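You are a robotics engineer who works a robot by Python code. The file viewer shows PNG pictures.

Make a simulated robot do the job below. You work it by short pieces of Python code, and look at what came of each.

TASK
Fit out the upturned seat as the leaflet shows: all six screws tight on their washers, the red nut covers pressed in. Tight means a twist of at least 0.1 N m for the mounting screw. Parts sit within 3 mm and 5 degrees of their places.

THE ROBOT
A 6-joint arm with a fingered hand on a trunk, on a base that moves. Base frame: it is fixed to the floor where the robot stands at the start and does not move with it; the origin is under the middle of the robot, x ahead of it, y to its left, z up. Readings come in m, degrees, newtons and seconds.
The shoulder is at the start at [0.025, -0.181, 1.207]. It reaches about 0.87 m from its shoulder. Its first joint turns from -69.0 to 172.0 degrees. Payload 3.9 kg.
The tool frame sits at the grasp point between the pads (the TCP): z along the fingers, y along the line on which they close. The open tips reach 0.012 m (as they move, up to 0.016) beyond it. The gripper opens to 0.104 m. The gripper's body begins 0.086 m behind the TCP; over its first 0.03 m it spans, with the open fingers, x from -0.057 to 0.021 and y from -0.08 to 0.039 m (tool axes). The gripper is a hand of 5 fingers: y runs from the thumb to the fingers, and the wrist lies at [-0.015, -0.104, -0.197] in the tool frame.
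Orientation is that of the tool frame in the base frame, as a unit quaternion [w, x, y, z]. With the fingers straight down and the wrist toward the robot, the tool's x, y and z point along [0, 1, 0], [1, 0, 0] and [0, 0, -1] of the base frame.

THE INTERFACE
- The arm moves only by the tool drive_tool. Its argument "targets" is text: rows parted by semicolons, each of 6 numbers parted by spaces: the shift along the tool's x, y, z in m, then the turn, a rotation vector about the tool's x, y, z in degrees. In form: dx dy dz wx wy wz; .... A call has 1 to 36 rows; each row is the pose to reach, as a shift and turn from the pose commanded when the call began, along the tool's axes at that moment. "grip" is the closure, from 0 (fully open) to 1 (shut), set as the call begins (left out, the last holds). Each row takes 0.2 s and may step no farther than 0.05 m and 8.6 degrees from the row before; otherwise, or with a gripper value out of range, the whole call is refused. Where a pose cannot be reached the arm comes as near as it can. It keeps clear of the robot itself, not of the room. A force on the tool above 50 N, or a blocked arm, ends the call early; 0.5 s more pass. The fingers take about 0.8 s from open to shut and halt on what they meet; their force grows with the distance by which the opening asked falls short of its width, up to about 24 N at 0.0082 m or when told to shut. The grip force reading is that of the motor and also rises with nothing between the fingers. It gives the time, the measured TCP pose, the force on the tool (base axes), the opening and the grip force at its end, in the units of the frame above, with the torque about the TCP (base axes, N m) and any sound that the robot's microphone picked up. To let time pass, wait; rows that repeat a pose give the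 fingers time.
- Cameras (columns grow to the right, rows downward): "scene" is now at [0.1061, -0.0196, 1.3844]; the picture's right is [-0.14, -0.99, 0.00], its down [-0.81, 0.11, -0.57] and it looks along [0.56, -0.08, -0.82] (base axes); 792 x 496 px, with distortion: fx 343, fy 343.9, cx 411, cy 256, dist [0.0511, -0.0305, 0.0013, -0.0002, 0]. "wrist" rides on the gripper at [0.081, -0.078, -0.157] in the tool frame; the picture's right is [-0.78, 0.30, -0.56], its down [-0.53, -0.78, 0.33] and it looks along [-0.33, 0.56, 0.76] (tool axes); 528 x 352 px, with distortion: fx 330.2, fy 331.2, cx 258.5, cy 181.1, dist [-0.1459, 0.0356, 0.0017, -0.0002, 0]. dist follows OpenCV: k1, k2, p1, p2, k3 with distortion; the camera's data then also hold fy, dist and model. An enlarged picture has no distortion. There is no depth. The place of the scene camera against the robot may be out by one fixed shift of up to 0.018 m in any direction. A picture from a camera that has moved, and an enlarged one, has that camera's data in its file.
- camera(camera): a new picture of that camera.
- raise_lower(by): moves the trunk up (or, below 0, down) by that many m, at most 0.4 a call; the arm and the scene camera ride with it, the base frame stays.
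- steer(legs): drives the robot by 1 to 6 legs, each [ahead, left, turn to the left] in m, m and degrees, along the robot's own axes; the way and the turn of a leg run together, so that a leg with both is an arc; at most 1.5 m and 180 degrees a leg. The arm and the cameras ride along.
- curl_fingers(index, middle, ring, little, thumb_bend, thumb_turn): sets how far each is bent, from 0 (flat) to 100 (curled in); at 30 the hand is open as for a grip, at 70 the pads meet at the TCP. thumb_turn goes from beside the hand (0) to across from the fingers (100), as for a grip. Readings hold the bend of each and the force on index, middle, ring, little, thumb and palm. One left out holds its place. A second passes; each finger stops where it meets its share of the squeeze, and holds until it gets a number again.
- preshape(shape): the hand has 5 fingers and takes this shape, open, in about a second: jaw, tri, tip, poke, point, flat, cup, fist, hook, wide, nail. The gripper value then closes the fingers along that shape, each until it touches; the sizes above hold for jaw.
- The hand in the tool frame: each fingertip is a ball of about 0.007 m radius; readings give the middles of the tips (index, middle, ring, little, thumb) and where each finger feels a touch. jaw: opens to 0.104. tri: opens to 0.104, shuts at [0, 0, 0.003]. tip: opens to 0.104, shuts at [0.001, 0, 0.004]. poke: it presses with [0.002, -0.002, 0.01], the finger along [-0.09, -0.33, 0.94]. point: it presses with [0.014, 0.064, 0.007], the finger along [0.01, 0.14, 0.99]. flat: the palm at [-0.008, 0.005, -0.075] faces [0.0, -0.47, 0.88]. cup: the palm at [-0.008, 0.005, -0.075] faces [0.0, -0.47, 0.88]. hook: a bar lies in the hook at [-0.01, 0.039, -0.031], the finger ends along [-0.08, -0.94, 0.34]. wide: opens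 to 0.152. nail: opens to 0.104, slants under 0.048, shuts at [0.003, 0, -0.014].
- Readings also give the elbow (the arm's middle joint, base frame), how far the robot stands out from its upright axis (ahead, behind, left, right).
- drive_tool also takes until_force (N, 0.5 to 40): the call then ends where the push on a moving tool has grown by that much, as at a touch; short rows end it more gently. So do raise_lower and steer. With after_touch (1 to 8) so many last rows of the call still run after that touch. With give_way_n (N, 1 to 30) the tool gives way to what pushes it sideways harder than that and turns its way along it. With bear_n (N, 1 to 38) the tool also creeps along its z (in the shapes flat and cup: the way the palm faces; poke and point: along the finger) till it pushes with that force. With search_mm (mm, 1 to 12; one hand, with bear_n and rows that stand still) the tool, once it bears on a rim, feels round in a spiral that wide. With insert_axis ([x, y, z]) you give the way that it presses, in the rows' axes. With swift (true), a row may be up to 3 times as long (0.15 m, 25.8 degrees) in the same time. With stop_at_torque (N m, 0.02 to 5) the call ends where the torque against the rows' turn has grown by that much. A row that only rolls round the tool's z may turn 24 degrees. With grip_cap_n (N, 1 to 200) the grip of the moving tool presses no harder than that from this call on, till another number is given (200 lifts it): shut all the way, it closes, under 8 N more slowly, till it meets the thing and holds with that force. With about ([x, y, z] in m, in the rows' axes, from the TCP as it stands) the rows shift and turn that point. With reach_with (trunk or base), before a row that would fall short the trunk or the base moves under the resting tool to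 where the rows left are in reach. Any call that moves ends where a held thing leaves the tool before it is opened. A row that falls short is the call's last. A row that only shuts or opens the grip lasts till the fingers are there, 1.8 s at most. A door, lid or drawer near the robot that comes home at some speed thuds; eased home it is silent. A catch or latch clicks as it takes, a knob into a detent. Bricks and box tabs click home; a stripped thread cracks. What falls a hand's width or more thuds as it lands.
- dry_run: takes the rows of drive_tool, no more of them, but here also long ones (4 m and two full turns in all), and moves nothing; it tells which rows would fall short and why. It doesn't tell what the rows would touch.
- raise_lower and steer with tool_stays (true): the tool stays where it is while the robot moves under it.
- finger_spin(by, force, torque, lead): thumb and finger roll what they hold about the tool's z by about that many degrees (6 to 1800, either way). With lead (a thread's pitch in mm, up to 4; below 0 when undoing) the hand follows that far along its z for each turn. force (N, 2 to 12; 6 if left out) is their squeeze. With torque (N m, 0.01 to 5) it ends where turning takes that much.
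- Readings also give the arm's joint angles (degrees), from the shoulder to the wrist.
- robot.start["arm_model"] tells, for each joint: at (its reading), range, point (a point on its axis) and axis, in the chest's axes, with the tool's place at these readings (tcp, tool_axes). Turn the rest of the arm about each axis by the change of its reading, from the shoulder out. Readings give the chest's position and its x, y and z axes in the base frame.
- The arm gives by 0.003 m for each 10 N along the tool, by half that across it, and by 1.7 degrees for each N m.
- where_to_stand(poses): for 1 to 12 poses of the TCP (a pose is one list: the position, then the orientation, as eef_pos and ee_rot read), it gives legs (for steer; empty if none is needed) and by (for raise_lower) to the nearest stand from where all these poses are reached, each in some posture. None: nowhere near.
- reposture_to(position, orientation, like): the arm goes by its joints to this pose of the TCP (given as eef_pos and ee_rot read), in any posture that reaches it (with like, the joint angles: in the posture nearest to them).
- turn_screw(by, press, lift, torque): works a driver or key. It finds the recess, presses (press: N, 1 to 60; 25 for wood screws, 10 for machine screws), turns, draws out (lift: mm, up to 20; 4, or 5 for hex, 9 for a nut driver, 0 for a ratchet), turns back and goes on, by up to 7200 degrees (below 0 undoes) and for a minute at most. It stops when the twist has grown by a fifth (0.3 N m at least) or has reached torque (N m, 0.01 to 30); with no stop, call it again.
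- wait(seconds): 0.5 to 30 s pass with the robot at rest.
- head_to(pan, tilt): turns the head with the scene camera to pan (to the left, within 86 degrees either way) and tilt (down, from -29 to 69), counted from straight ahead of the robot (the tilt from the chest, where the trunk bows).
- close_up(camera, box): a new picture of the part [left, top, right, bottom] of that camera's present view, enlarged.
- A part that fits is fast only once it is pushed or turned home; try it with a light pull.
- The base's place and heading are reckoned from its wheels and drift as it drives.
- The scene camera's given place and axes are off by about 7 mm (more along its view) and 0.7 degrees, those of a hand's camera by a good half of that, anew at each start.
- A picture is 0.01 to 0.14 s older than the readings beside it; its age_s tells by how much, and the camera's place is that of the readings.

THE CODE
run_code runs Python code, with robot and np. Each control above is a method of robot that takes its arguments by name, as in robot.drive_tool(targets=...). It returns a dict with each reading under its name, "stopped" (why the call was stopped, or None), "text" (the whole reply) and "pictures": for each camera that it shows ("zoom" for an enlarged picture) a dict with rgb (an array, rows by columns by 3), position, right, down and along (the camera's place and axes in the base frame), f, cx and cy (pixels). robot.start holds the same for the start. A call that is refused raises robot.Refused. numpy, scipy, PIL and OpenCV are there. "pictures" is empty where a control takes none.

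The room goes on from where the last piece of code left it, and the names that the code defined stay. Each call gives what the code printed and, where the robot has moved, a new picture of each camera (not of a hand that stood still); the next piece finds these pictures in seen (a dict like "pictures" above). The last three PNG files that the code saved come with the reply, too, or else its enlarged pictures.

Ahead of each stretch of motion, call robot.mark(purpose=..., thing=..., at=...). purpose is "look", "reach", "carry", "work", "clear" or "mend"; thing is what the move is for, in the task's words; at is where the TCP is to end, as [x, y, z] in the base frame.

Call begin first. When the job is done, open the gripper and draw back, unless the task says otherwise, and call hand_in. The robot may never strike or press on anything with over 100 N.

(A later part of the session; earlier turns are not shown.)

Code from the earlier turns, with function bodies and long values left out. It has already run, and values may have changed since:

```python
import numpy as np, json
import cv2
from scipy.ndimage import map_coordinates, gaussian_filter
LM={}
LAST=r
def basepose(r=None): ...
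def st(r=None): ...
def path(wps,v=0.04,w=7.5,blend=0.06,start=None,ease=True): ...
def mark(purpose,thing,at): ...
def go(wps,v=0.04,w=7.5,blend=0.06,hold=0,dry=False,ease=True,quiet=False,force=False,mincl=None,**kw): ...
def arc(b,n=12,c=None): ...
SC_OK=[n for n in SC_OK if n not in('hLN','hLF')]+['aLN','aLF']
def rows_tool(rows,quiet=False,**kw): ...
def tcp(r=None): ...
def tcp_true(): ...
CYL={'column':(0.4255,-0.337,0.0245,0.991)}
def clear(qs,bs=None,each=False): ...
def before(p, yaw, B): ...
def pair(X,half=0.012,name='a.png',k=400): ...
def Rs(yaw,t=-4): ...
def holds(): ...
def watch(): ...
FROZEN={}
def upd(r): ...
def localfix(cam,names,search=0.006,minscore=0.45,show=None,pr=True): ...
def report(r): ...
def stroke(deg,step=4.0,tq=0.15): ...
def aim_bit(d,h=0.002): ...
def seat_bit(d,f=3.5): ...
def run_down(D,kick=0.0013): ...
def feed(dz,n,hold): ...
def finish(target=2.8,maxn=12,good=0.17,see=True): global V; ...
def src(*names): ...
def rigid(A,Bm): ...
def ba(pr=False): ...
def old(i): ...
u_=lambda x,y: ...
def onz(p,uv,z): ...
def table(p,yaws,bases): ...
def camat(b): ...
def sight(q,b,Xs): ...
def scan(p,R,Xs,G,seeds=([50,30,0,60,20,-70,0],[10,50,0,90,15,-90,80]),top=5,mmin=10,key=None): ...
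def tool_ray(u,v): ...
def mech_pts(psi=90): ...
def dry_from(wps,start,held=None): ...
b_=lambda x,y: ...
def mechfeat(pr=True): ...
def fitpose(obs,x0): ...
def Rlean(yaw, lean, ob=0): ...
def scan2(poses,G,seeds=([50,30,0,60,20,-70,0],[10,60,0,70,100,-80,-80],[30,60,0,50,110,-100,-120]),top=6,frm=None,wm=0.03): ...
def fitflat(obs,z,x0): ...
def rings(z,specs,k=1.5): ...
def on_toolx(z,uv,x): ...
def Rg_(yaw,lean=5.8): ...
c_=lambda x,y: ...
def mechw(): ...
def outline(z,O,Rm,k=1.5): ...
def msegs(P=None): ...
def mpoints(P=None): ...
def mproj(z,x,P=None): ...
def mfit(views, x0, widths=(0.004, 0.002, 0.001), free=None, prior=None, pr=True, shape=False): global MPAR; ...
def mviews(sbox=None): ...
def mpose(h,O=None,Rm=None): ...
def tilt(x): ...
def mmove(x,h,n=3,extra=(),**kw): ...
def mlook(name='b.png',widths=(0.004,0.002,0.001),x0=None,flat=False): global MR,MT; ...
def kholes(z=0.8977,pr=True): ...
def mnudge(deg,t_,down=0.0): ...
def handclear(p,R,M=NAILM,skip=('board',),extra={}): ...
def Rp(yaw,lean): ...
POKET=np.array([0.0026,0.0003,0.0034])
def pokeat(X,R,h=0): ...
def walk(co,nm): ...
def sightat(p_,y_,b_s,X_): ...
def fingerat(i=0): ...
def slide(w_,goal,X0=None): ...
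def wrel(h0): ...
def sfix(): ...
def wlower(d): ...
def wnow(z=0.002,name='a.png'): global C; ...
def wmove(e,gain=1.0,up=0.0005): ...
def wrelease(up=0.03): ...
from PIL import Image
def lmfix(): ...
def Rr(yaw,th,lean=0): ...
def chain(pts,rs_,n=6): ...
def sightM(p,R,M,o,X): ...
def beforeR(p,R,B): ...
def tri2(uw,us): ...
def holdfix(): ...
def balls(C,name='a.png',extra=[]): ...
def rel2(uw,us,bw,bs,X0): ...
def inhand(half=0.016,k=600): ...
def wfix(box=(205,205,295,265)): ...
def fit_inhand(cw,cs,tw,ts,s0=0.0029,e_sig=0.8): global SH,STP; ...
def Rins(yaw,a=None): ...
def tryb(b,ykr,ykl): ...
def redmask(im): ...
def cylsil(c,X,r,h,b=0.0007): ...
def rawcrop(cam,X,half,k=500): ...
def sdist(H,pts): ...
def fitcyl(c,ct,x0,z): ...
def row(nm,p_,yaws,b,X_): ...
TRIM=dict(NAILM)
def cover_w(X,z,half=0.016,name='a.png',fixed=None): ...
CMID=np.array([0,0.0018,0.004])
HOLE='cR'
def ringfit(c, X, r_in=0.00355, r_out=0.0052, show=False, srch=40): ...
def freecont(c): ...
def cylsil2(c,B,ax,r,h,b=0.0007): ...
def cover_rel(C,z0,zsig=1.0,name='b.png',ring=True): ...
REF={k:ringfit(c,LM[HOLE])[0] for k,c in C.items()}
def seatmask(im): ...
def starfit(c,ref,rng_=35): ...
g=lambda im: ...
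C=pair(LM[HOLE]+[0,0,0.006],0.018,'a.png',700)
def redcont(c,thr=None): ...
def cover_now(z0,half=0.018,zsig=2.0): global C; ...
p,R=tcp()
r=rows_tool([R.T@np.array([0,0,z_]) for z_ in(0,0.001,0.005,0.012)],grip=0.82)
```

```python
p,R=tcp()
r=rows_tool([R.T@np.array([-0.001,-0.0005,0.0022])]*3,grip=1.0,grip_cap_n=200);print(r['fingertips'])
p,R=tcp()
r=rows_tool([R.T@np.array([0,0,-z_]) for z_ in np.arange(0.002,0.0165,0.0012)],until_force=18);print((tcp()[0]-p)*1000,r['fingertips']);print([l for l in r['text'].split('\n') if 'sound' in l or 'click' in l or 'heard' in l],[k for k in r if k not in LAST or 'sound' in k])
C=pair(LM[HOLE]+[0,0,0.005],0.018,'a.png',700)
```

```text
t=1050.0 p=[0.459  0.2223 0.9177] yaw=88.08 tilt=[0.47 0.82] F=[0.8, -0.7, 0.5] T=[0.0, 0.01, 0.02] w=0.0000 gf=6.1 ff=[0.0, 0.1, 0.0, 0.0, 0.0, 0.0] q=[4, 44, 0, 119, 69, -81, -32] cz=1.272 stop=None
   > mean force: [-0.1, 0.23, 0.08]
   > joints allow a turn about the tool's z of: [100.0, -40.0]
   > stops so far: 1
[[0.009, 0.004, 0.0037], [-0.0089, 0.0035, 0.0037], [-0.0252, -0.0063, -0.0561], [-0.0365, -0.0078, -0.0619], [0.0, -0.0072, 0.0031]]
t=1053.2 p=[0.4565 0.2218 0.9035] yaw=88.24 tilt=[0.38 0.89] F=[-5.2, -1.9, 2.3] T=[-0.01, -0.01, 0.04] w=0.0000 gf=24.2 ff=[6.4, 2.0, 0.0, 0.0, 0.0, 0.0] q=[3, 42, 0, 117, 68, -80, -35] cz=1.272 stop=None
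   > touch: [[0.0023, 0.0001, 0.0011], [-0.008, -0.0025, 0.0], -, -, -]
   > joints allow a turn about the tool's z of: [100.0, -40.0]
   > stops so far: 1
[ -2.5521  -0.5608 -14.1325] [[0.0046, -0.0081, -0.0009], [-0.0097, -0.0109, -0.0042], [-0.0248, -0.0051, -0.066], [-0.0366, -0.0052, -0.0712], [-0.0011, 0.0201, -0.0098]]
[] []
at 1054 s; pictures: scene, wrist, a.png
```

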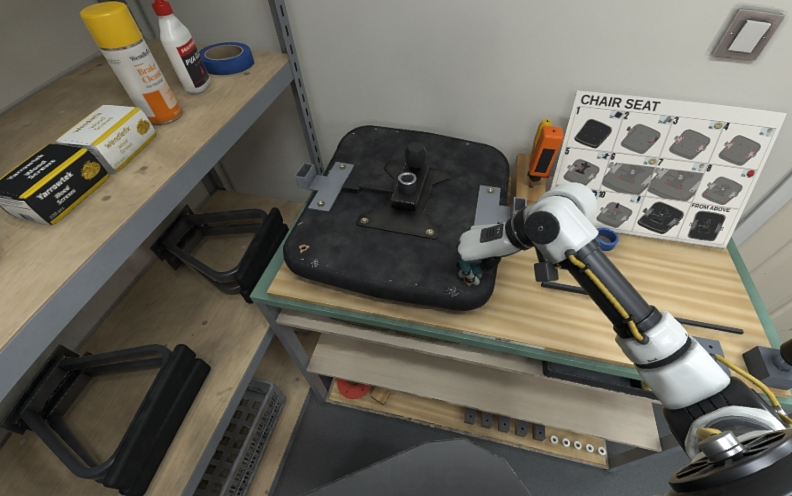

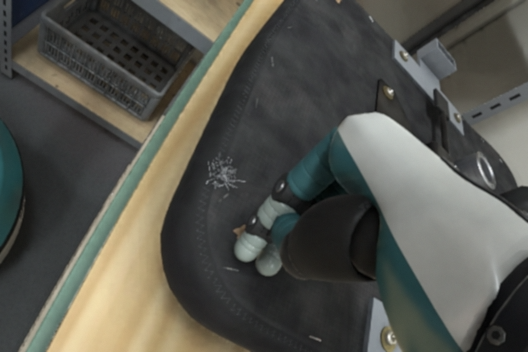

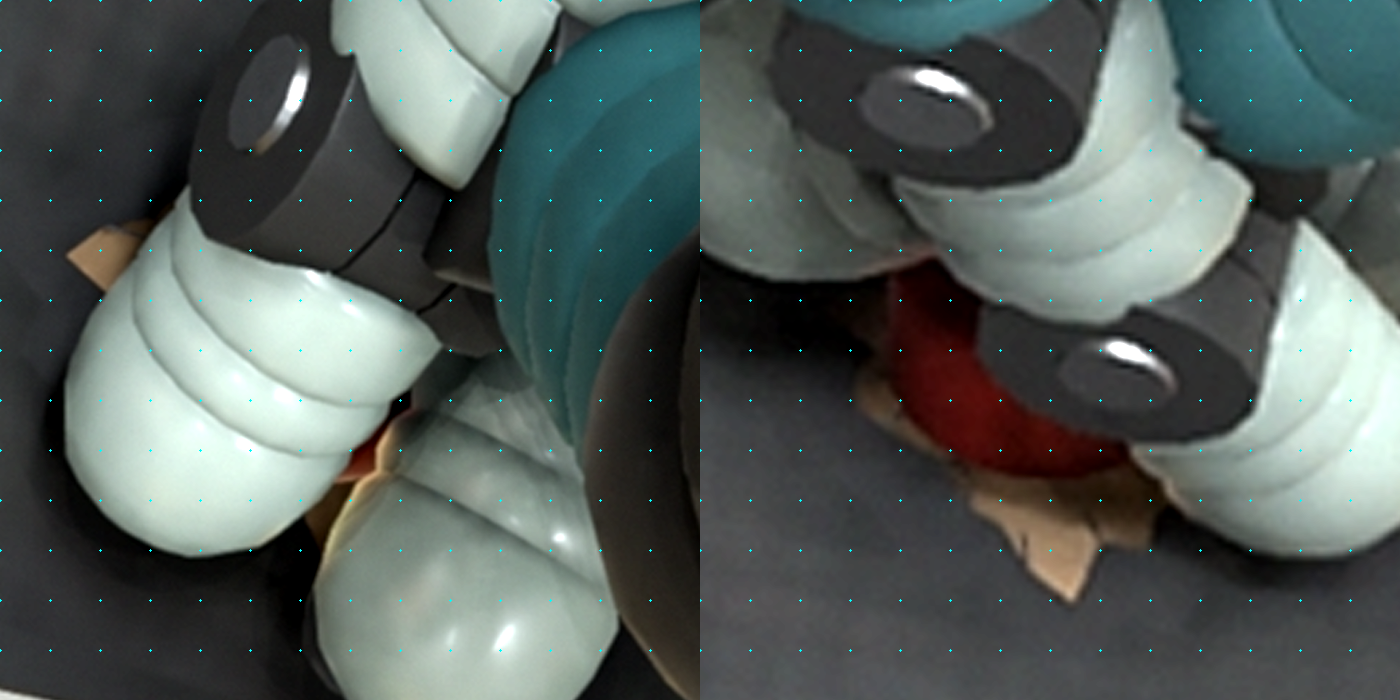

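```python
mark('mend','red nut cover',LM[HOLE]+[0,0,0.035])
p,R=tcp();r=rows_tool([R.T@np.array([0.001*k,0.0003*k,z_]) for k,z_ in((0.5,0.003),(1,0.009),(1.5,0.018),(2,0.026))]);print(r['fingertips'])
r=upd(robot.preshape(shape='poke'));st(r);print(r['fingertips'])
Bx,ax=cover_now(0.001)
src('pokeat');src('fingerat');print(POKET)
```

```text
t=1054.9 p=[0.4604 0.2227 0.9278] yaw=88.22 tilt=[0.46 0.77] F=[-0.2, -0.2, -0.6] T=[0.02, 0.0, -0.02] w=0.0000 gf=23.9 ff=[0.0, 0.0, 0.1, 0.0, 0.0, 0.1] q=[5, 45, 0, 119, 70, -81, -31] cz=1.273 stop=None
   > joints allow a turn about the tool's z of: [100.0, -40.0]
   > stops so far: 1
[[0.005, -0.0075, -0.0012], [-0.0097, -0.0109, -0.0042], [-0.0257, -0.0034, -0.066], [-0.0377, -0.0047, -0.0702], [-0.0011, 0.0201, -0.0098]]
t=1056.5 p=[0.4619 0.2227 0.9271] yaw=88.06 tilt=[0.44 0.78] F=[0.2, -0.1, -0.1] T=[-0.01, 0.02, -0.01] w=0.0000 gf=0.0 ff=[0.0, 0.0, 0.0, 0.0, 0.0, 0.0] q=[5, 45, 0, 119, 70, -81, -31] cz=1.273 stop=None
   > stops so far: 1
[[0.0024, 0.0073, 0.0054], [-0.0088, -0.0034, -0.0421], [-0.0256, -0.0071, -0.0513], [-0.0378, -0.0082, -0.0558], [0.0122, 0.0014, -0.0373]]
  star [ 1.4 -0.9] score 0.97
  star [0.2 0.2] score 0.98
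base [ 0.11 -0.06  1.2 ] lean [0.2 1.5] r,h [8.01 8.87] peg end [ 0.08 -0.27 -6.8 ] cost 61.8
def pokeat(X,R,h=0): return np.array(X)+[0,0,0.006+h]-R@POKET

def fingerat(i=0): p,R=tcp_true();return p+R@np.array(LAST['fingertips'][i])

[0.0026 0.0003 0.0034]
at 1056 s; pictures: scene, wrist, a.png, b.png
```

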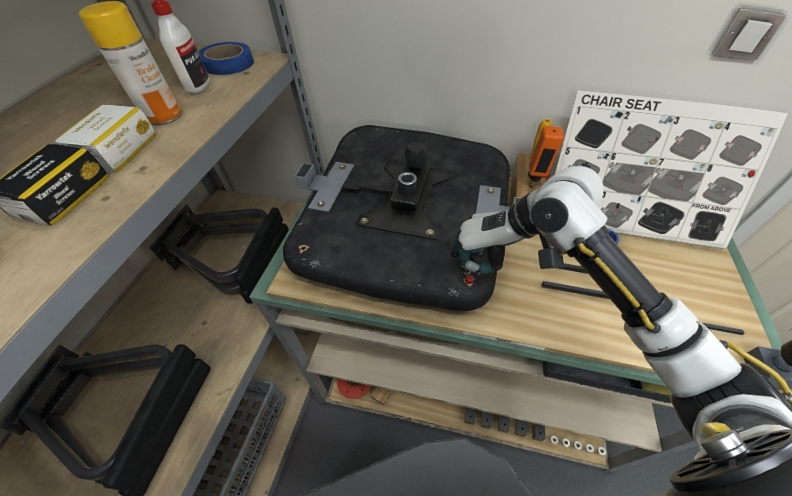

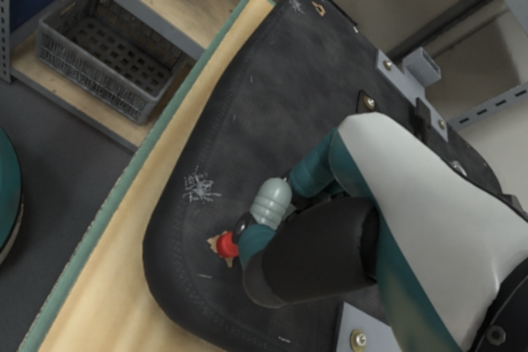

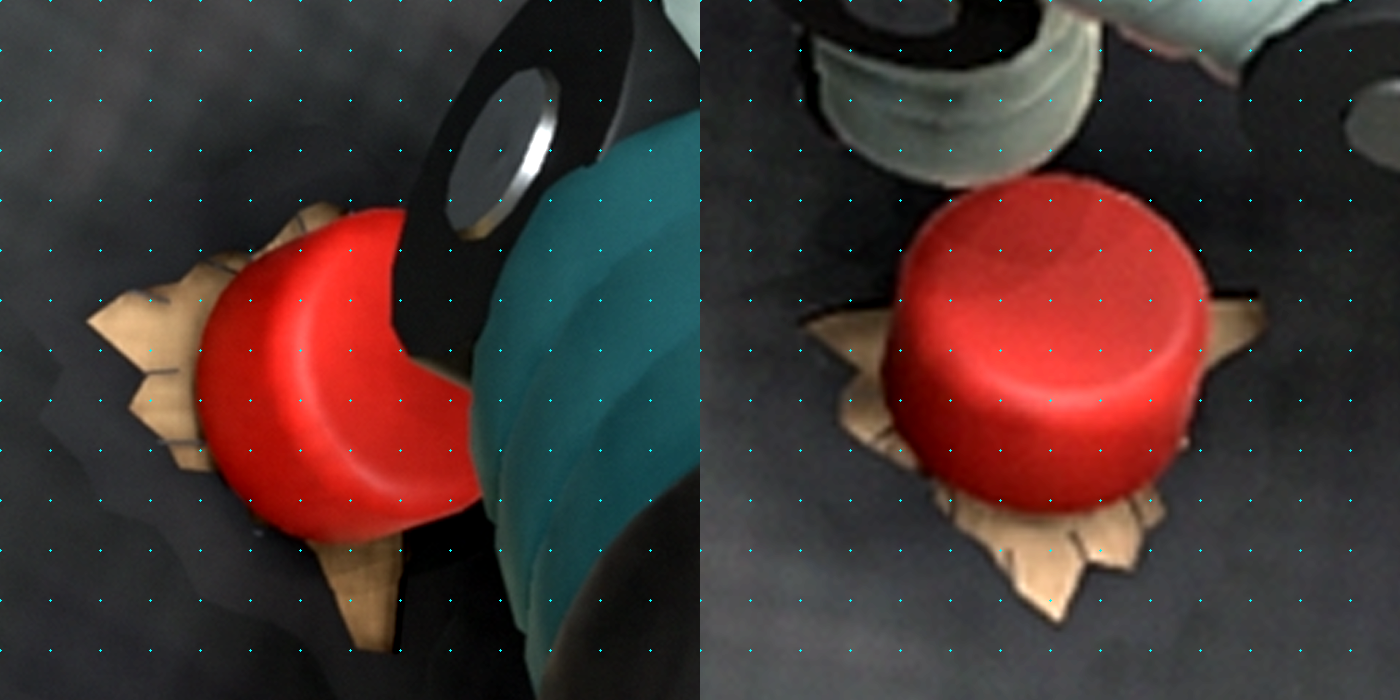

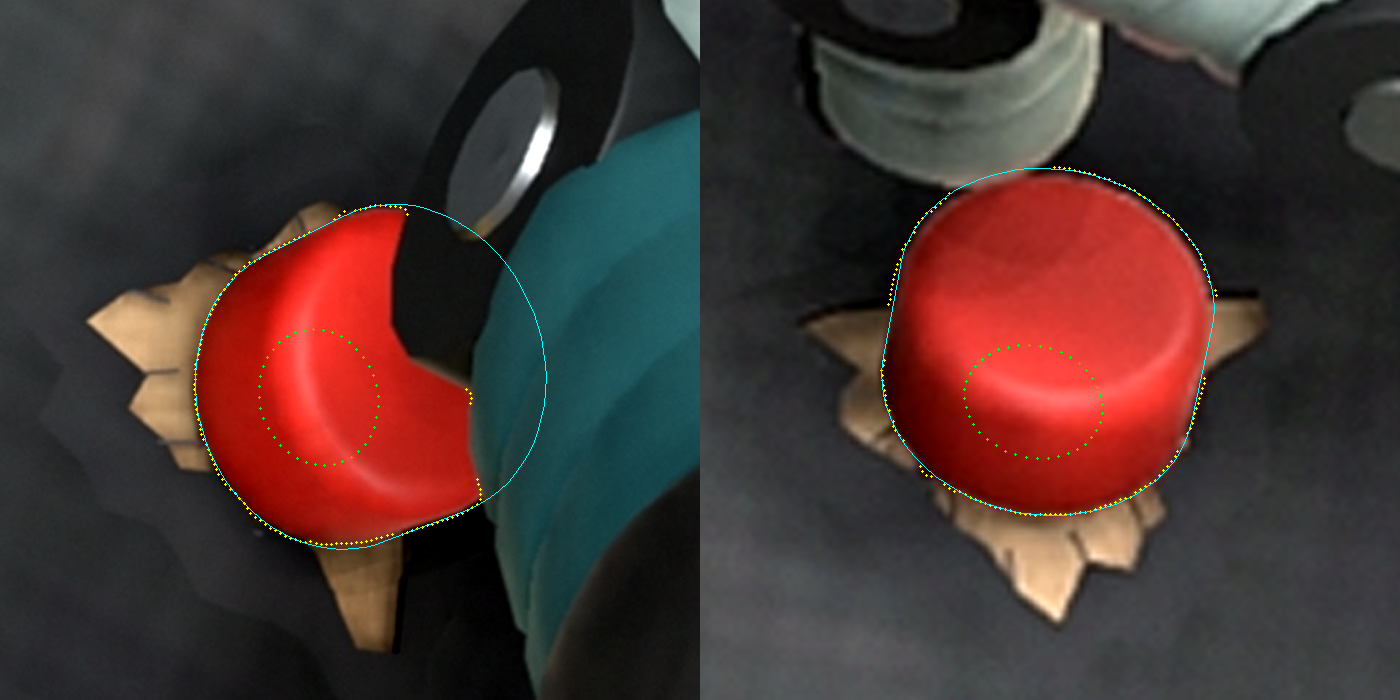

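```python
mark('work','red nut cover',LM[HOLE]+[0,0,0.02])
p,R=tcp();tipw=p+R@np.array([0.0024,0.0066,0.0052]);tgt=LM[HOLE]+[0.0012,-0.0006+0.001,0.0099+0.0065];dl=tgt-tipw;print(dl*1000)
rows=[R.T@np.r_[dl[:2]*0.8,dl[2]*0.3],R.T@np.r_[dl[:2],dl[2]+0.001]]+[R.T@np.r_[dl[:2],dl[2]-z_] for z_ in np.arange(0.0005,0.011,0.0012)]
r=rows_tool(rows,until_force=15);print((tcp()[0]-p)*1000,r['fingertips'][0]);print(r['text'][-300:])
C=pair(LM[HOLE]+[0,0,0.005],0.018,'a.png',700)
```

```text
[ -0.3063  -4.2051 -10.7837]
t=1059.3 p=[0.4605 0.2196 0.9119] yaw=88.16 tilt=[0.65 1.16] F=[0.0, 1.6, 11.1] T=[0.05, 0.04, 0.03] w=0.0000 gf=0.1 ff=[10.5, 0.0, 0.1, 0.0, 0.1, 0.1] q=[3, 45, 0, 118, 70, -79, -34] cz=1.272 stop=None
   > touch: [[0.005, 0.0029, 0.0104], -, -, -, -]
   > joints allow a turn about the tool's z of: [100.0, -40.0]
   > heard: snap
   > stops so far: 1
[ -1.418   -3.1158 -15.1787] [0.002, -0.0007, 0.0029]
, up): [-0.376, 0.081]
robot x, y, heading: [-0.0358, 0.2466, 32.9]
stands out: [0.471, 0.312, 0.289, 0.494]
chest position: [-0.0557, 0.2287, 1.2716]
chest axes: [[0.8418, 0.5395, -0.0183], [-0.5395, 0.842, 0.0027], [0.0168, 0.0076, 0.9998]]
head pan, tilt: [-19.9, 50.0]
heard: snap
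stops so far: 1
at 1059 s; pictures: scene, wrist, a.png
```

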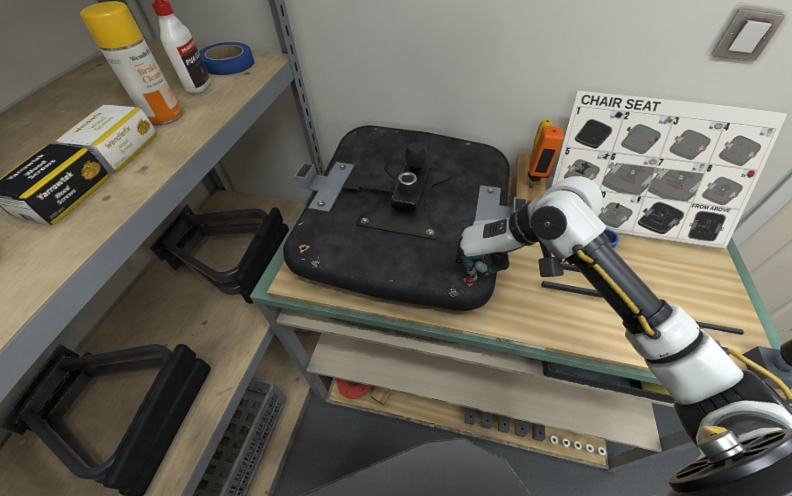

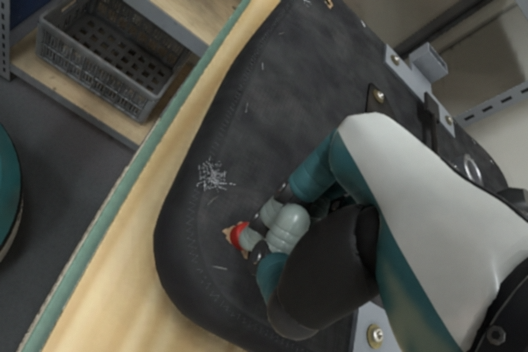

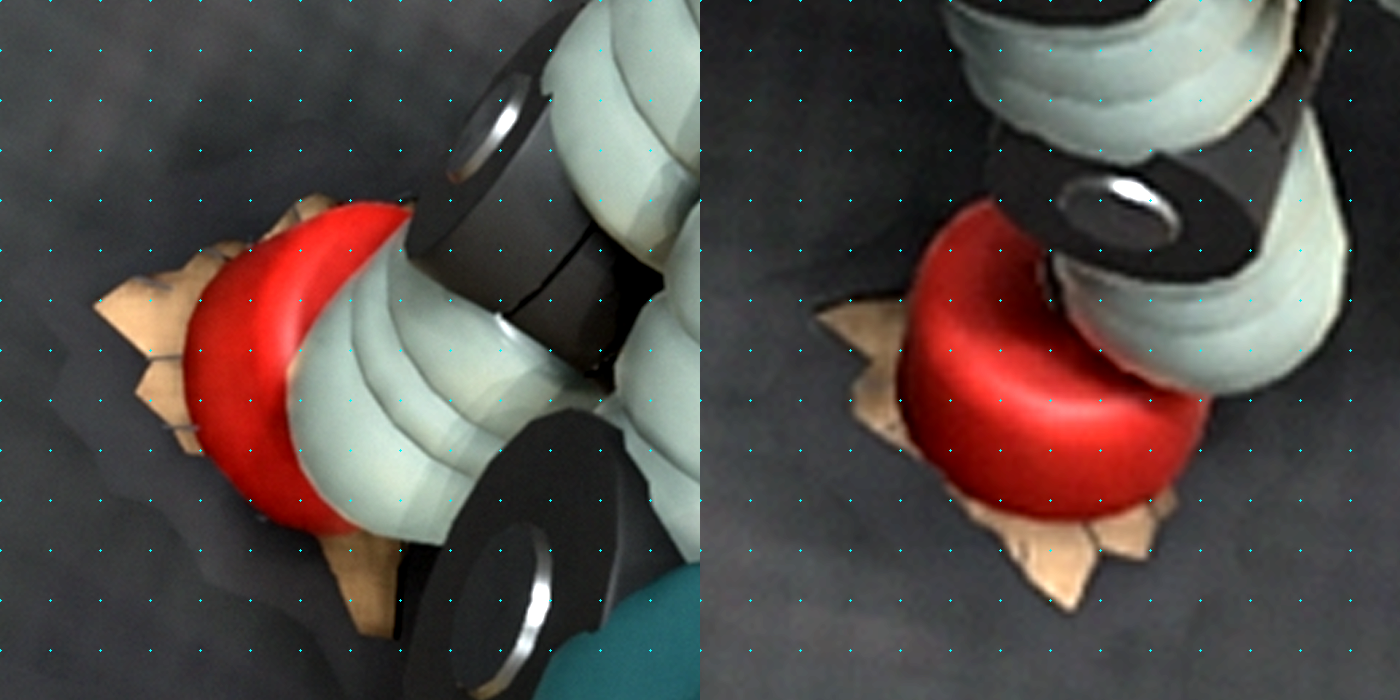

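```python
p,R=tcp();r=rows_tool([R.T@np.array([0,0.002*k,z_]) for k,z_ in((0,0.003),(0.5,0.008),(1,0.014))])
r=upd(robot.preshape(shape='tri'));st(r);print(r['fingertips'])
Bx,ax=cover_now(0.0)
```

```text
t=1060.5 p=[0.4602 0.2195 0.9206] yaw=88.19 tilt=[0.39 0.78] F=[0.1, 0.2, 0.6] T=[0.01, 0.0, 0.0] w=0.0000 gf=0.0 ff=[0.1, 0.0, 0.0, 0.0, 0.0, 0.0] q=[4, 45, 0, 119, 70, -80, -32] cz=1.273 stop=None
   > joints allow a turn about the tool's z of: [100.0, -40.0]
   > stops so far: 1
t=1061.4 p=[0.4602 0.2193 0.9204] yaw=88.21 tilt=[0.39 0.76] F=[0.0, 0.4, 0.1] T=[0.02, -0.02, -0.02] w=0.0940 gf=0.1 ff=[0.0, 0.1, 0.0, 0.1, 0.0, 0.1] q=[4, 45, 0, 119, 70, -80, -32] cz=1.273 stop=None
   > stops so far: 1
[[0.008, 0.0527, 0.005], [-0.0095, 0.0521, 0.0055], [-0.0251, -0.0072, -0.0553], [-0.0373, -0.0076, -0.0618], [0.0, -0.0555, 0.0031]]
  star [ 0.4 -1.9] score 0.96
  star [0.3 0.2] score 0.97
base [-0.51 -0.18  0.46] lean [0.3 0.2] r,h [7.94 8.57] peg end [-0.55 -0.21 -7.54] cost 44.9
at 1062 s; pictures: scene, wrist, a.png, b.png
```

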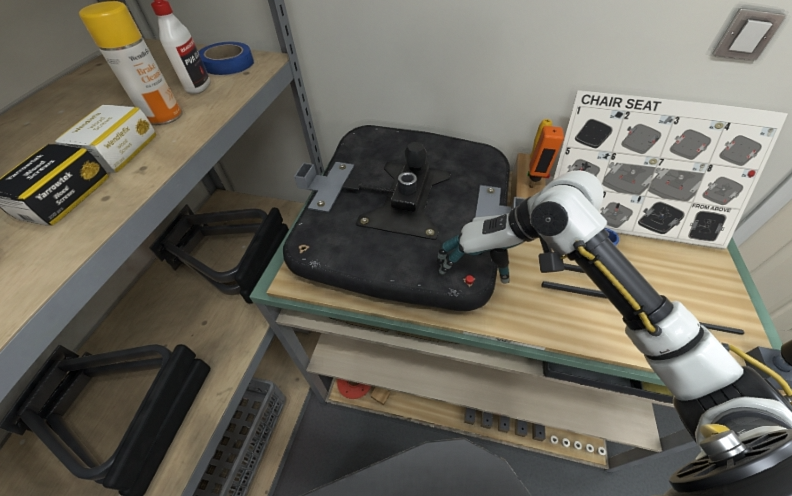

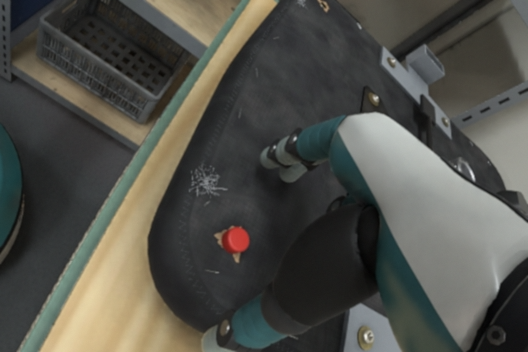

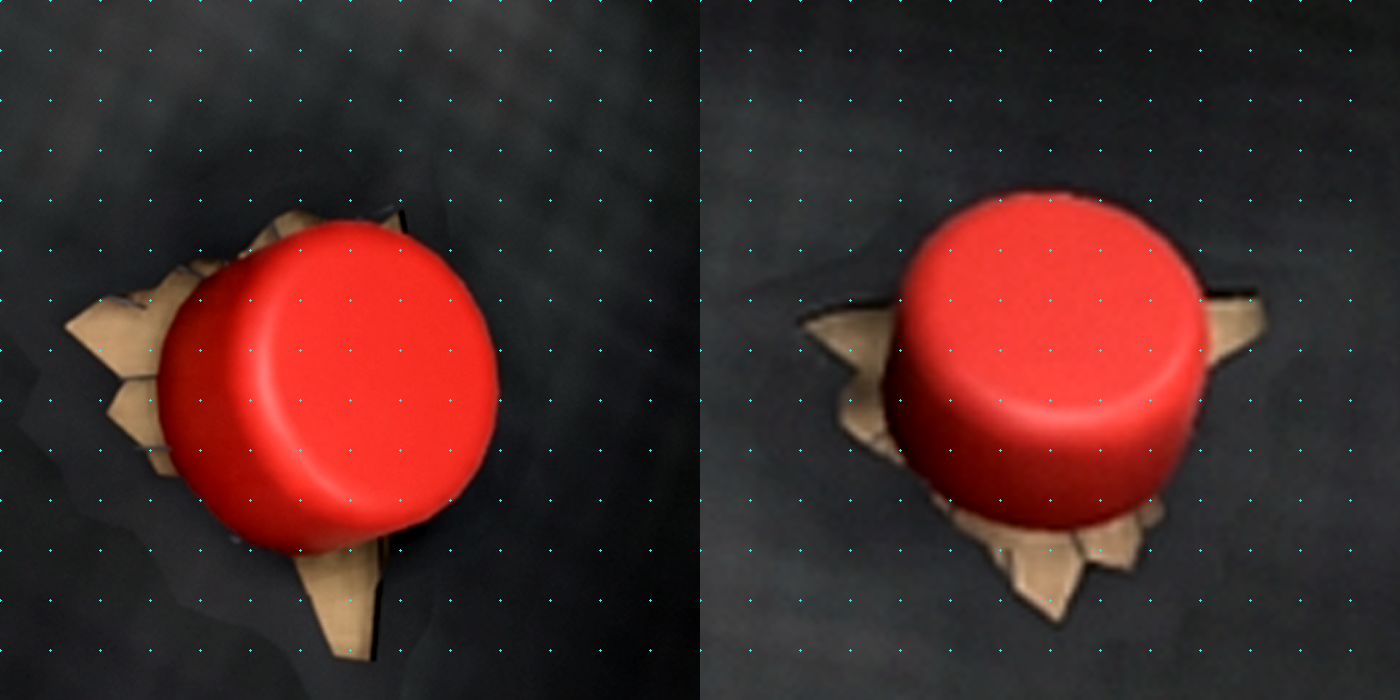

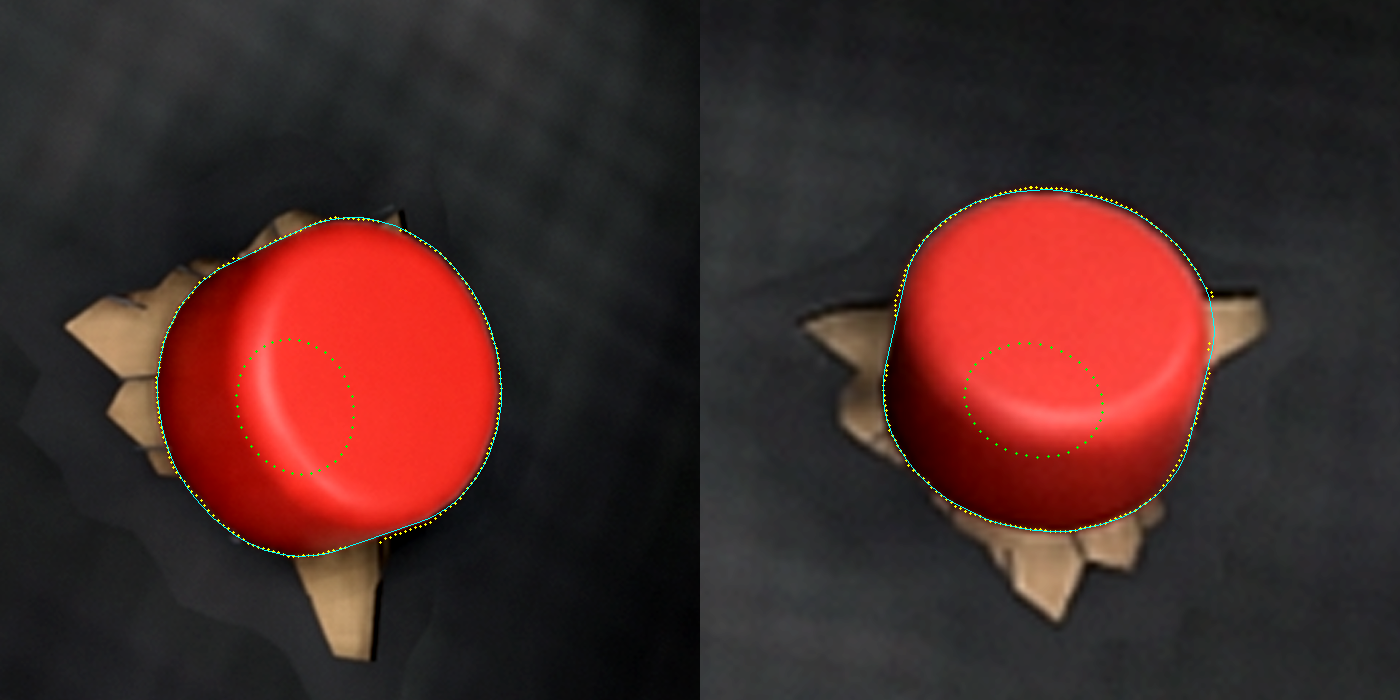

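```python
mark('work','red nut cover',LM[HOLE]+[0,0,0.013])
def pull_check(hole_hand):
    p,R=tcp();dl=np.r_[hole_hand[:2],0.8948+0.0080]-(p+R@CMID)
    rows_tool([R.T@(dl*np.array(k)) for k in[(0.5,0.5,0.1),(0.8,0.8,0.3),(1,1,0.6),(1,1,0.88),(1,1,1)]],grip=0.78,quiet=True)
    rows_tool([[0,0,0]]*3,grip=1.0,grip_cap_n=4)
    return rows_tool([R.T@np.array([0,0,z_]) for z_ in(0.001,0.002,0.0025,0.0025,0.0025)])
r=pull_check(LM[HOLE]+[0.0005,-0.0015,0])
C=pair(LM[HOLE]+[0,0,0.005],0.018,'a.png',700)
```

```text
t=1065.0 p=[0.4585 0.2221 0.9079] yaw=88.22 tilt=[0.5 0.8] F=[0.2, 0.1, 1.6] T=[-0.03, 0.02, -0.03] w=0.0053 gf=3.3 ff=[1.2, 2.1, 0.0, 0.0, 3.8, 0.0] q=[3, 42, 0, 118, 68, -81, -34] cz=1.273 stop=None
   > mean force: [-0.17, -0.01, 1.0]
   > touch: [[0.0053, 0.0064, 0.0059], [-0.0059, 0.0073, 0.0061], -, -, [0.0001, -0.0066, 0.0062]]
   > joints allow a turn about the tool's z of: [100.0, -40.0]
   > stops so far: 1
t=1066.1 p=[0.4599 0.2231 0.9099] yaw=88.13 tilt=[0.47 0.81] F=[0.1, -0.7, 2.0] T=[-0.02, -0.01, -0.01] w=0.0051 gf=3.1 ff=[0.9, 1.1, 0.0, 0.0, 2.2, 0.0] q=[4, 43, 0, 118, 68, -81, -34] cz=1.273 stop=None
   > mean force: [-1.15, -0.19, 0.76]
   > touch: [[0.0055, 0.0061, 0.0084], [-0.0054, 0.0073, 0.0089], -, -, [-0.0001, -0.0057, 0.0082]]
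   > joints allow a turn about the tool's z of: [100.0, -40.0]
   > stops so far: 1
at 1066 s; pictures: scene, wrist, a.png
```

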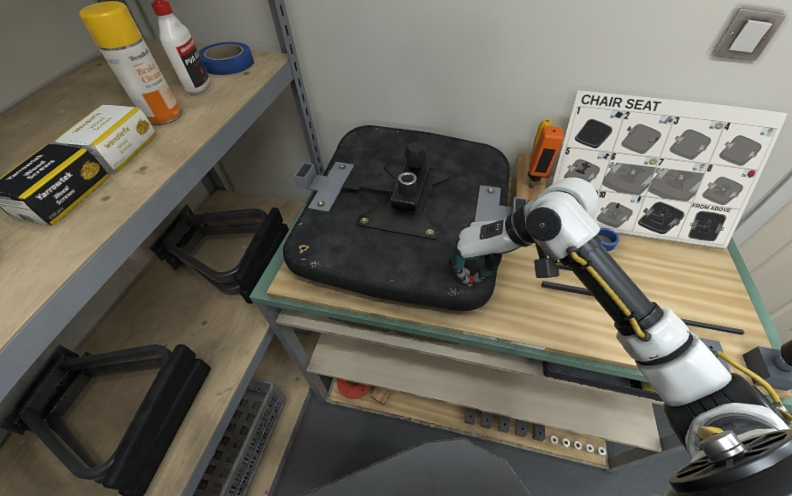

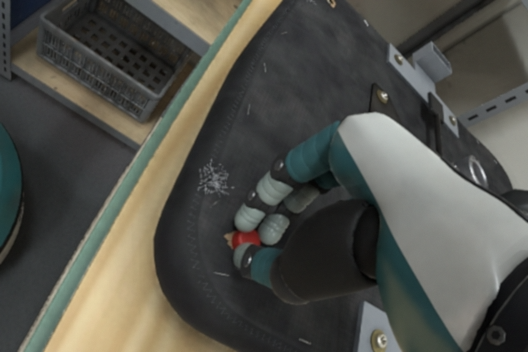

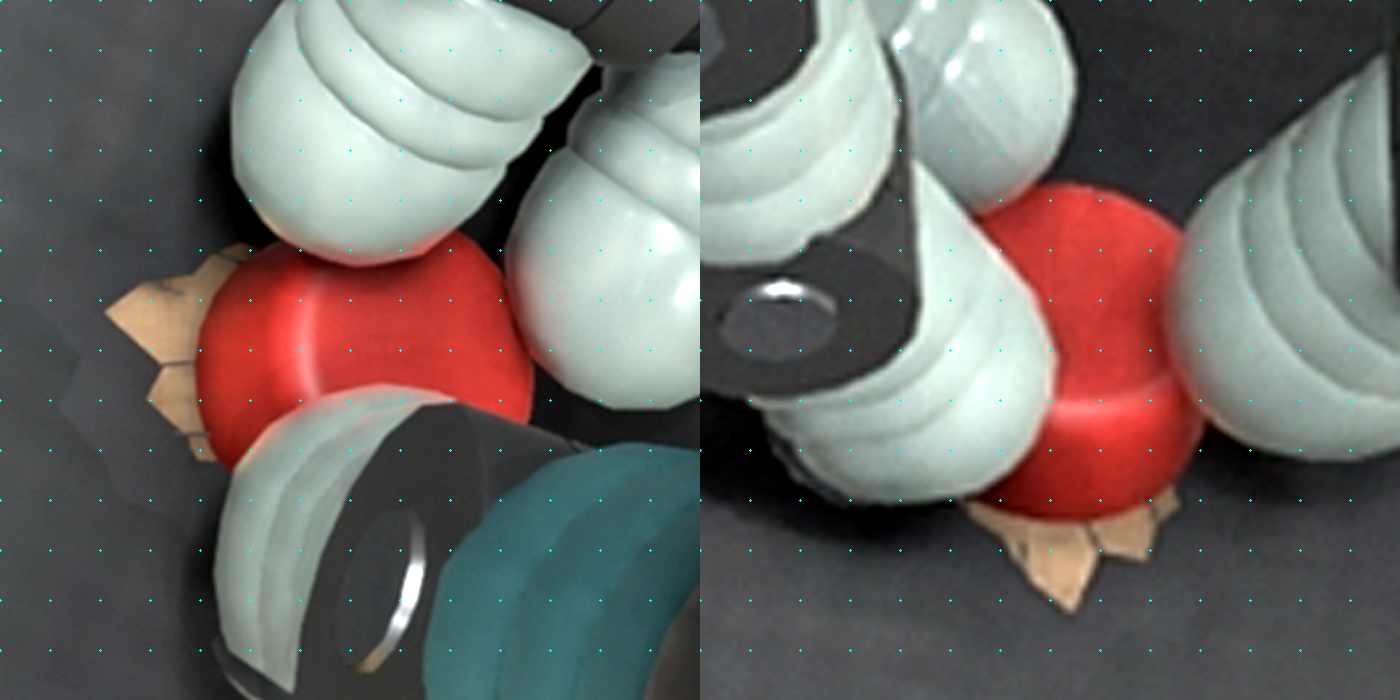

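```python
SC_OK.remove('cR');CYL['cR']=(LM['cR'][0],LM['cR'][1],0.008,0.9035)
c=rawcrop('scene',LM['r2']-[0,0,0.002],0.016);Image.fromarray(c['rgb']).save('c.png')
for b in[(-0.04,0.25,50),(-0.04,0.25,55),(-0.08,0.27,48),(-0.08,0.30,46),(-0.1,0.3,46),(-0.06,0.3,50)]:
    row(str(b),LM['cL']+[0,0,0.012],(80,95,110,125),b,LM['cL'])
YC=8;RC_=Rs(YC,-1.0);p,R=tcp()
goal=np.r_[LM['r2'][:2],0.8275+0.0075+0.02]-RC_@CMID
wps=[(p+[0.003,0,0.04],Rs(82,-1)),(np.array([0.56,0.18,0.968]),Rs(40,-1)),(goal+[-0.012,0.01,0.095],Rs(10,-1)),(goal,RC_)]
Q=go(wps,dry=True);print(Q.round().astype(int)[::2]);print(min((handclear(p_,R_,TRIM,skip=('board','r2','holder','cR','seat')) for p_,R_ in path(wps)),key=lambda t:t[0]))
```

```text
(-0.04, 0.25, 50) 80: m13 s5 c98 q2=1 | 95: m16 s27 c91 q2=4 | 110: m18 s45 c94 q2=6 | 125: m15 s45 c106 q2=7
(-0.04, 0.25, 55) 80: m20 s5 c85 q2=8 | 95: m24 s29 c80 q2=12 | 110: m22 s49 c84 q2=14 | 125: m16 s44 c94 q2=14
(-0.08, 0.27, 48) 80: m17 s13 c110 q2=5 | 95: m19 s38 c106 q2=7 | 110: m21 s50 c111 q2=9 | 125: m17 s45 c118 q2=9
(-0.08, 0.3, 46) 80: m17 s14 c108 q2=5 | 95: m20 s41 c102 q2=8 | 110: m20 s48 c106 q2=9 | 125: m14 s43 c118 q2=9
(-0.1, 0.3, 46) 80: m19 s18 c115 q2=7 | 95: m22 s45 c111 q2=10 | 110: m21 s49 c118 q2=11 | 125: m16 s44 c118 q2=10
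(-0.06, 0.3, 50) 80: m21 s10 c92 q2=9 | 95: m25 s39 c86 q2=13 | 110: m20 s47 c89 q2=14 | 125: m13 s42 c99 q2=14
rows 16, model err 0.0001, quality 11 (end 18), clearance 0.055 hand-leaflet at step 15, end q [17, 48, 0, 67, 39, -53, 9]
every row is in reach
[[  3  46   0 119  70 -79 -29]
 [  3  51   0 121  66 -74 -14]
 [  4  51   0 119  57 -72  -2]
 [  6  51   0 115  49 -72   9]
 [  4  57   0 108  48 -66  18]
 [  5  61   0  97  49 -61  21]
 [ 11  57   0  83  45 -60  18]
 [ 16  49   0  70  40 -54  11]]
(np.float64(0.022096557236020345), 'middle', 'sockR')
at 1066 s; pictures: scene, wrist, c.png
```

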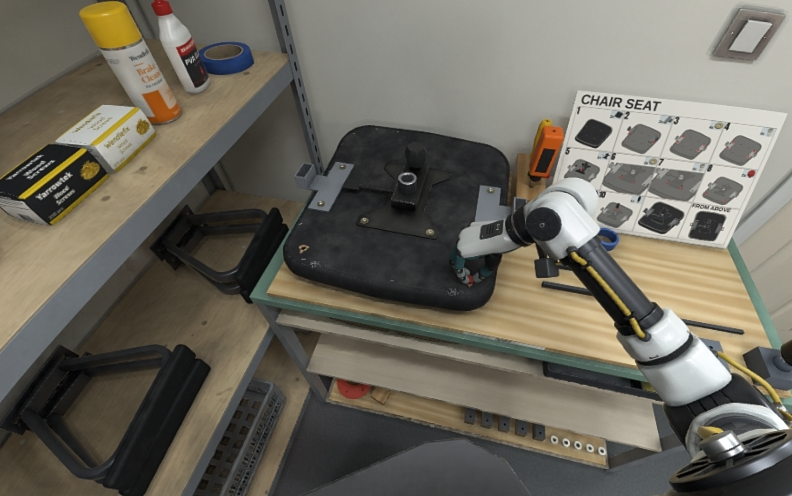

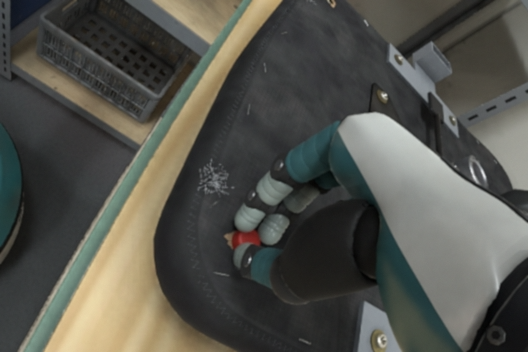

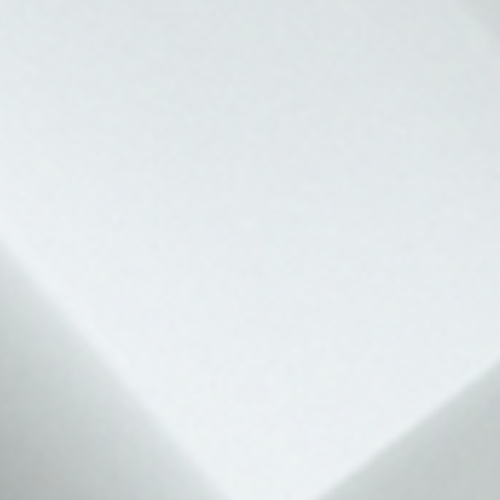

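```python
mark('reach','red nut cover',[0.695,-0.023,0.839])
go(wps,grip=0.78);print(LAST['fingertips'])
FROZEN.clear();x=cover_w(LM['r2']-[0,0,0.003],0.8275,fixed=(7.75,8.6));p,R=tcp();print((np.r_[x[:2],0.8275]-(p+R@CMID))*1000)
```

```text
t=1070.5 p=[ 0.6936 -0.0229  0.8582] yaw=8.27 tilt=[0.76 0.52] F=[-0.8, 0.3, -0.1] T=[-0.03, -0.02, 0.01] w=0.0229 gf=0.1 ff=[0.1, 0.0, 0.0, 0.0, 0.0, 0.0] q=[16, 48, 0, 70, 39, -54, 11] cz=1.272 stop=None
   > joints allow a turn about the tool's z of: [90.0, -40.0]
   > stops so far: 1
[[0.0094, 0.0176, 0.0034], [-0.0095, 0.0192, 0.004], [-0.0256, -0.0069, -0.0548], [-0.0356, -0.0076, -0.0615], [-0.001, -0.0184, 0.0027]]
cover [696.11 -24.43   7.75   8.6 ] cost 0.94
[  0.6612  -1.8349 -26.6939]
at 1070 s; pictures: scene, wrist, a.png
```

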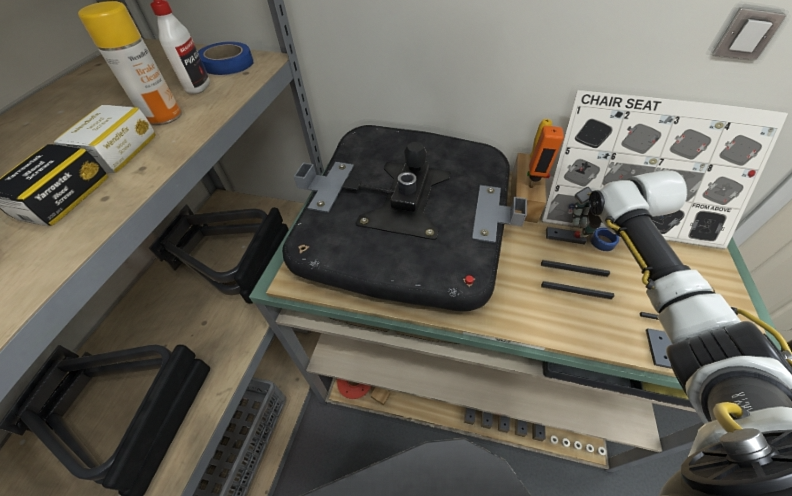

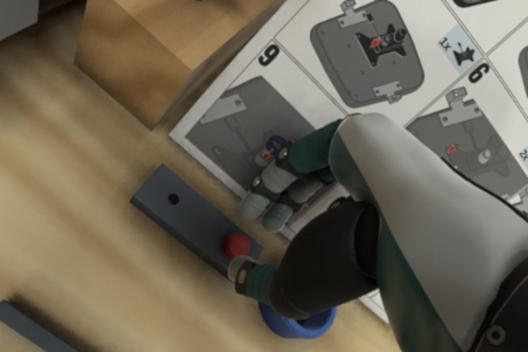

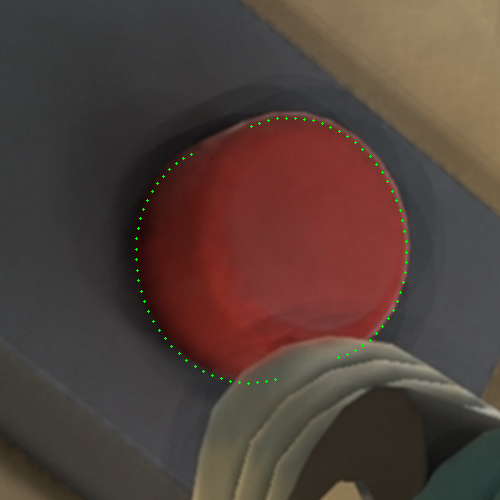

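```python
p,R=tcp();dl=np.r_[x[:2]+[0.0002,0.0003],0.8275+0.0058]-(p+R@CMID);print(dl*1000)
r=rows_tool([R.T@(dl*np.array(k)) for k in[(0.6,0.6,0.3),(1,1,0.62),(1,1,0.84),(1,1,0.94),(1,1,1)]],until_force=2.0)
r=rows_tool([[0,0,0]]*3,grip=1.0,grip_cap_n=6);print(r['fingertips'])
assert holds()
HOLE='cL';mark('carry','red nut cover',LM[HOLE]+[0,0,0.012])
p,R=tcp();r=rows_tool([R.T@np.array([0,0,z_]) for z_ in(0.001,0.0025,0.005,0.009,0.014,0.02)]);print(r['fingertips'])
p,R=tcp_true();C=pair(p+R@np.array([0,0.001,0.012]),0.024,'b.png',600)
BL=(-0.06,0.27,50);YH=108
pb,yb=before(LM[HOLE]+[0.0,-0.01,0.06],YH-6,BL);print(pb,yb)
wps=[(p+[-0.012,0.015,0.098],Rs(12,-1)),(np.array([0.56,0.22,0.968]),Rs(48,-1)),(pb,Rs(yb,-1))]
Q=go(wps,dry=True,v=0.035);print(Q.round().astype(int)[::2],clear(Q,each=True));print(min((handclear(p_,R_,TRIM,skip=('board','r2','holder')) for p_,R_ in path(wps,0.035)),key=lambda t:t[0]))
A=arc(BL,20,basepose());print(clear(np.tile(Q[-1],(len(A),1)),A,each=True))
```

```text
[  0.8612  -1.5349 -20.8939]
t=1072.0 p=[ 0.6937 -0.0242  0.8391] yaw=8.31 tilt=[0.74 0.49] F=[0.2, 0.4, -0.4] T=[0.01, -0.04, -0.01] w=0.0229 gf=0.1 ff=[0.1, 0.0, 0.0, 0.0, 0.0, 0.1] q=[17, 46, 0, 66, 39, -51, 9] cz=1.272 stop=None
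   > joints allow a turn about the tool's z of: [90.0, -40.0]
   > stops so far: 1
t=1073.5 p=[ 0.6937 -0.0244  0.8392] yaw=8.29 tilt=[0.81 0.49] F=[1.1, -0.3, 1.5] T=[-0.02, -0.02, 0.0] w=0.0080 gf=4.4 ff=[1.9, 3.9, 0.1, 0.0, 3.6, 0.0] q=[17, 46, 0, 66, 39, -51, 9] cz=1.273 stop=None
   > mean force: [0.78, -0.12, 0.47]
   > touch: [[0.005, 0.0079, 0.0041], [-0.0055, 0.0068, 0.0061], -, -, [0.0, -0.0059, 0.0038]]
   > joints allow a turn about the tool's z of: [90.0, -40.0]
   > stops so far: 1
[[0.0084, 0.012, 0.0045], [-0.0087, 0.0099, 0.0038], [-0.0242, -0.0072, -0.0597], [-0.0357, -0.0066, -0.0664], [0.0006, -0.0123, 0.0029]]
t=1075.2 p=[ 0.6932 -0.0254  0.8586] yaw=8.25 tilt=[0.75 0.55] F=[0.4, 0.3, -0.3] T=[0.01, -0.02, 0.0] w=0.0074 gf=5.3 ff=[2.2, 2.9, 0.1, 0.0, 5.0, 0.0] q=[16, 48, 0, 70, 40, -53, 11] cz=1.272 stop=None
   > touch: [[0.0057, 0.0074, 0.0041], [-0.0042, 0.0057, 0.0056], -, -, [0.001, -0.0061, 0.0051]]
   > joints allow a turn about the tool's z of: [90.0, -40.0]
   > stops so far: 1
[[0.0084, 0.012, 0.0045], [-0.0097, 0.0087, 0.0041], [-0.0247, -0.004, -0.065], [-0.0364, -0.0053, -0.0699], [0.0003, -0.0119, 0.0027]]
[0.5544 0.3693 0.9548] 84.26269193740225
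rows 17, model err 0.0000, quality 12 (end 17), clearance 0.062 hand-driver at step 3, end q [37, 11, 0, 88, 41, -98, -41]
every row is in reach
[[ 16  50   0  71  41 -54  11]
 [ 12  57   0  82  46 -60  16]
 [  8  60   0  94  50 -62  17]
 [  8  56   0 102  49 -67  14]
 [ 11  48   0 108  47 -74   8]
 [ 17  36   0 110  44 -83  -3]
 [ 25  24   0 105  42 -91 -18]
 [ 33  15   0  95  41 -96 -34]
 [ 37  11   0  88  41 -98 -41]] {'upper': 0.105, 'elbow': 0.093, 'fore': 0.104, 'wrist': 0.139, 'hand': 0.062, 'cam': 0.118}
(np.float64(0.020598097514672394), 'index', 'sockR')
{'upper': 0.106, 'elbow': 0.098, 'fore': 0.111, 'wrist': 0.14, 'hand': 0.085, 'cam': 0.174}
at 1075 s; pictures: scene, wrist, b.png
```

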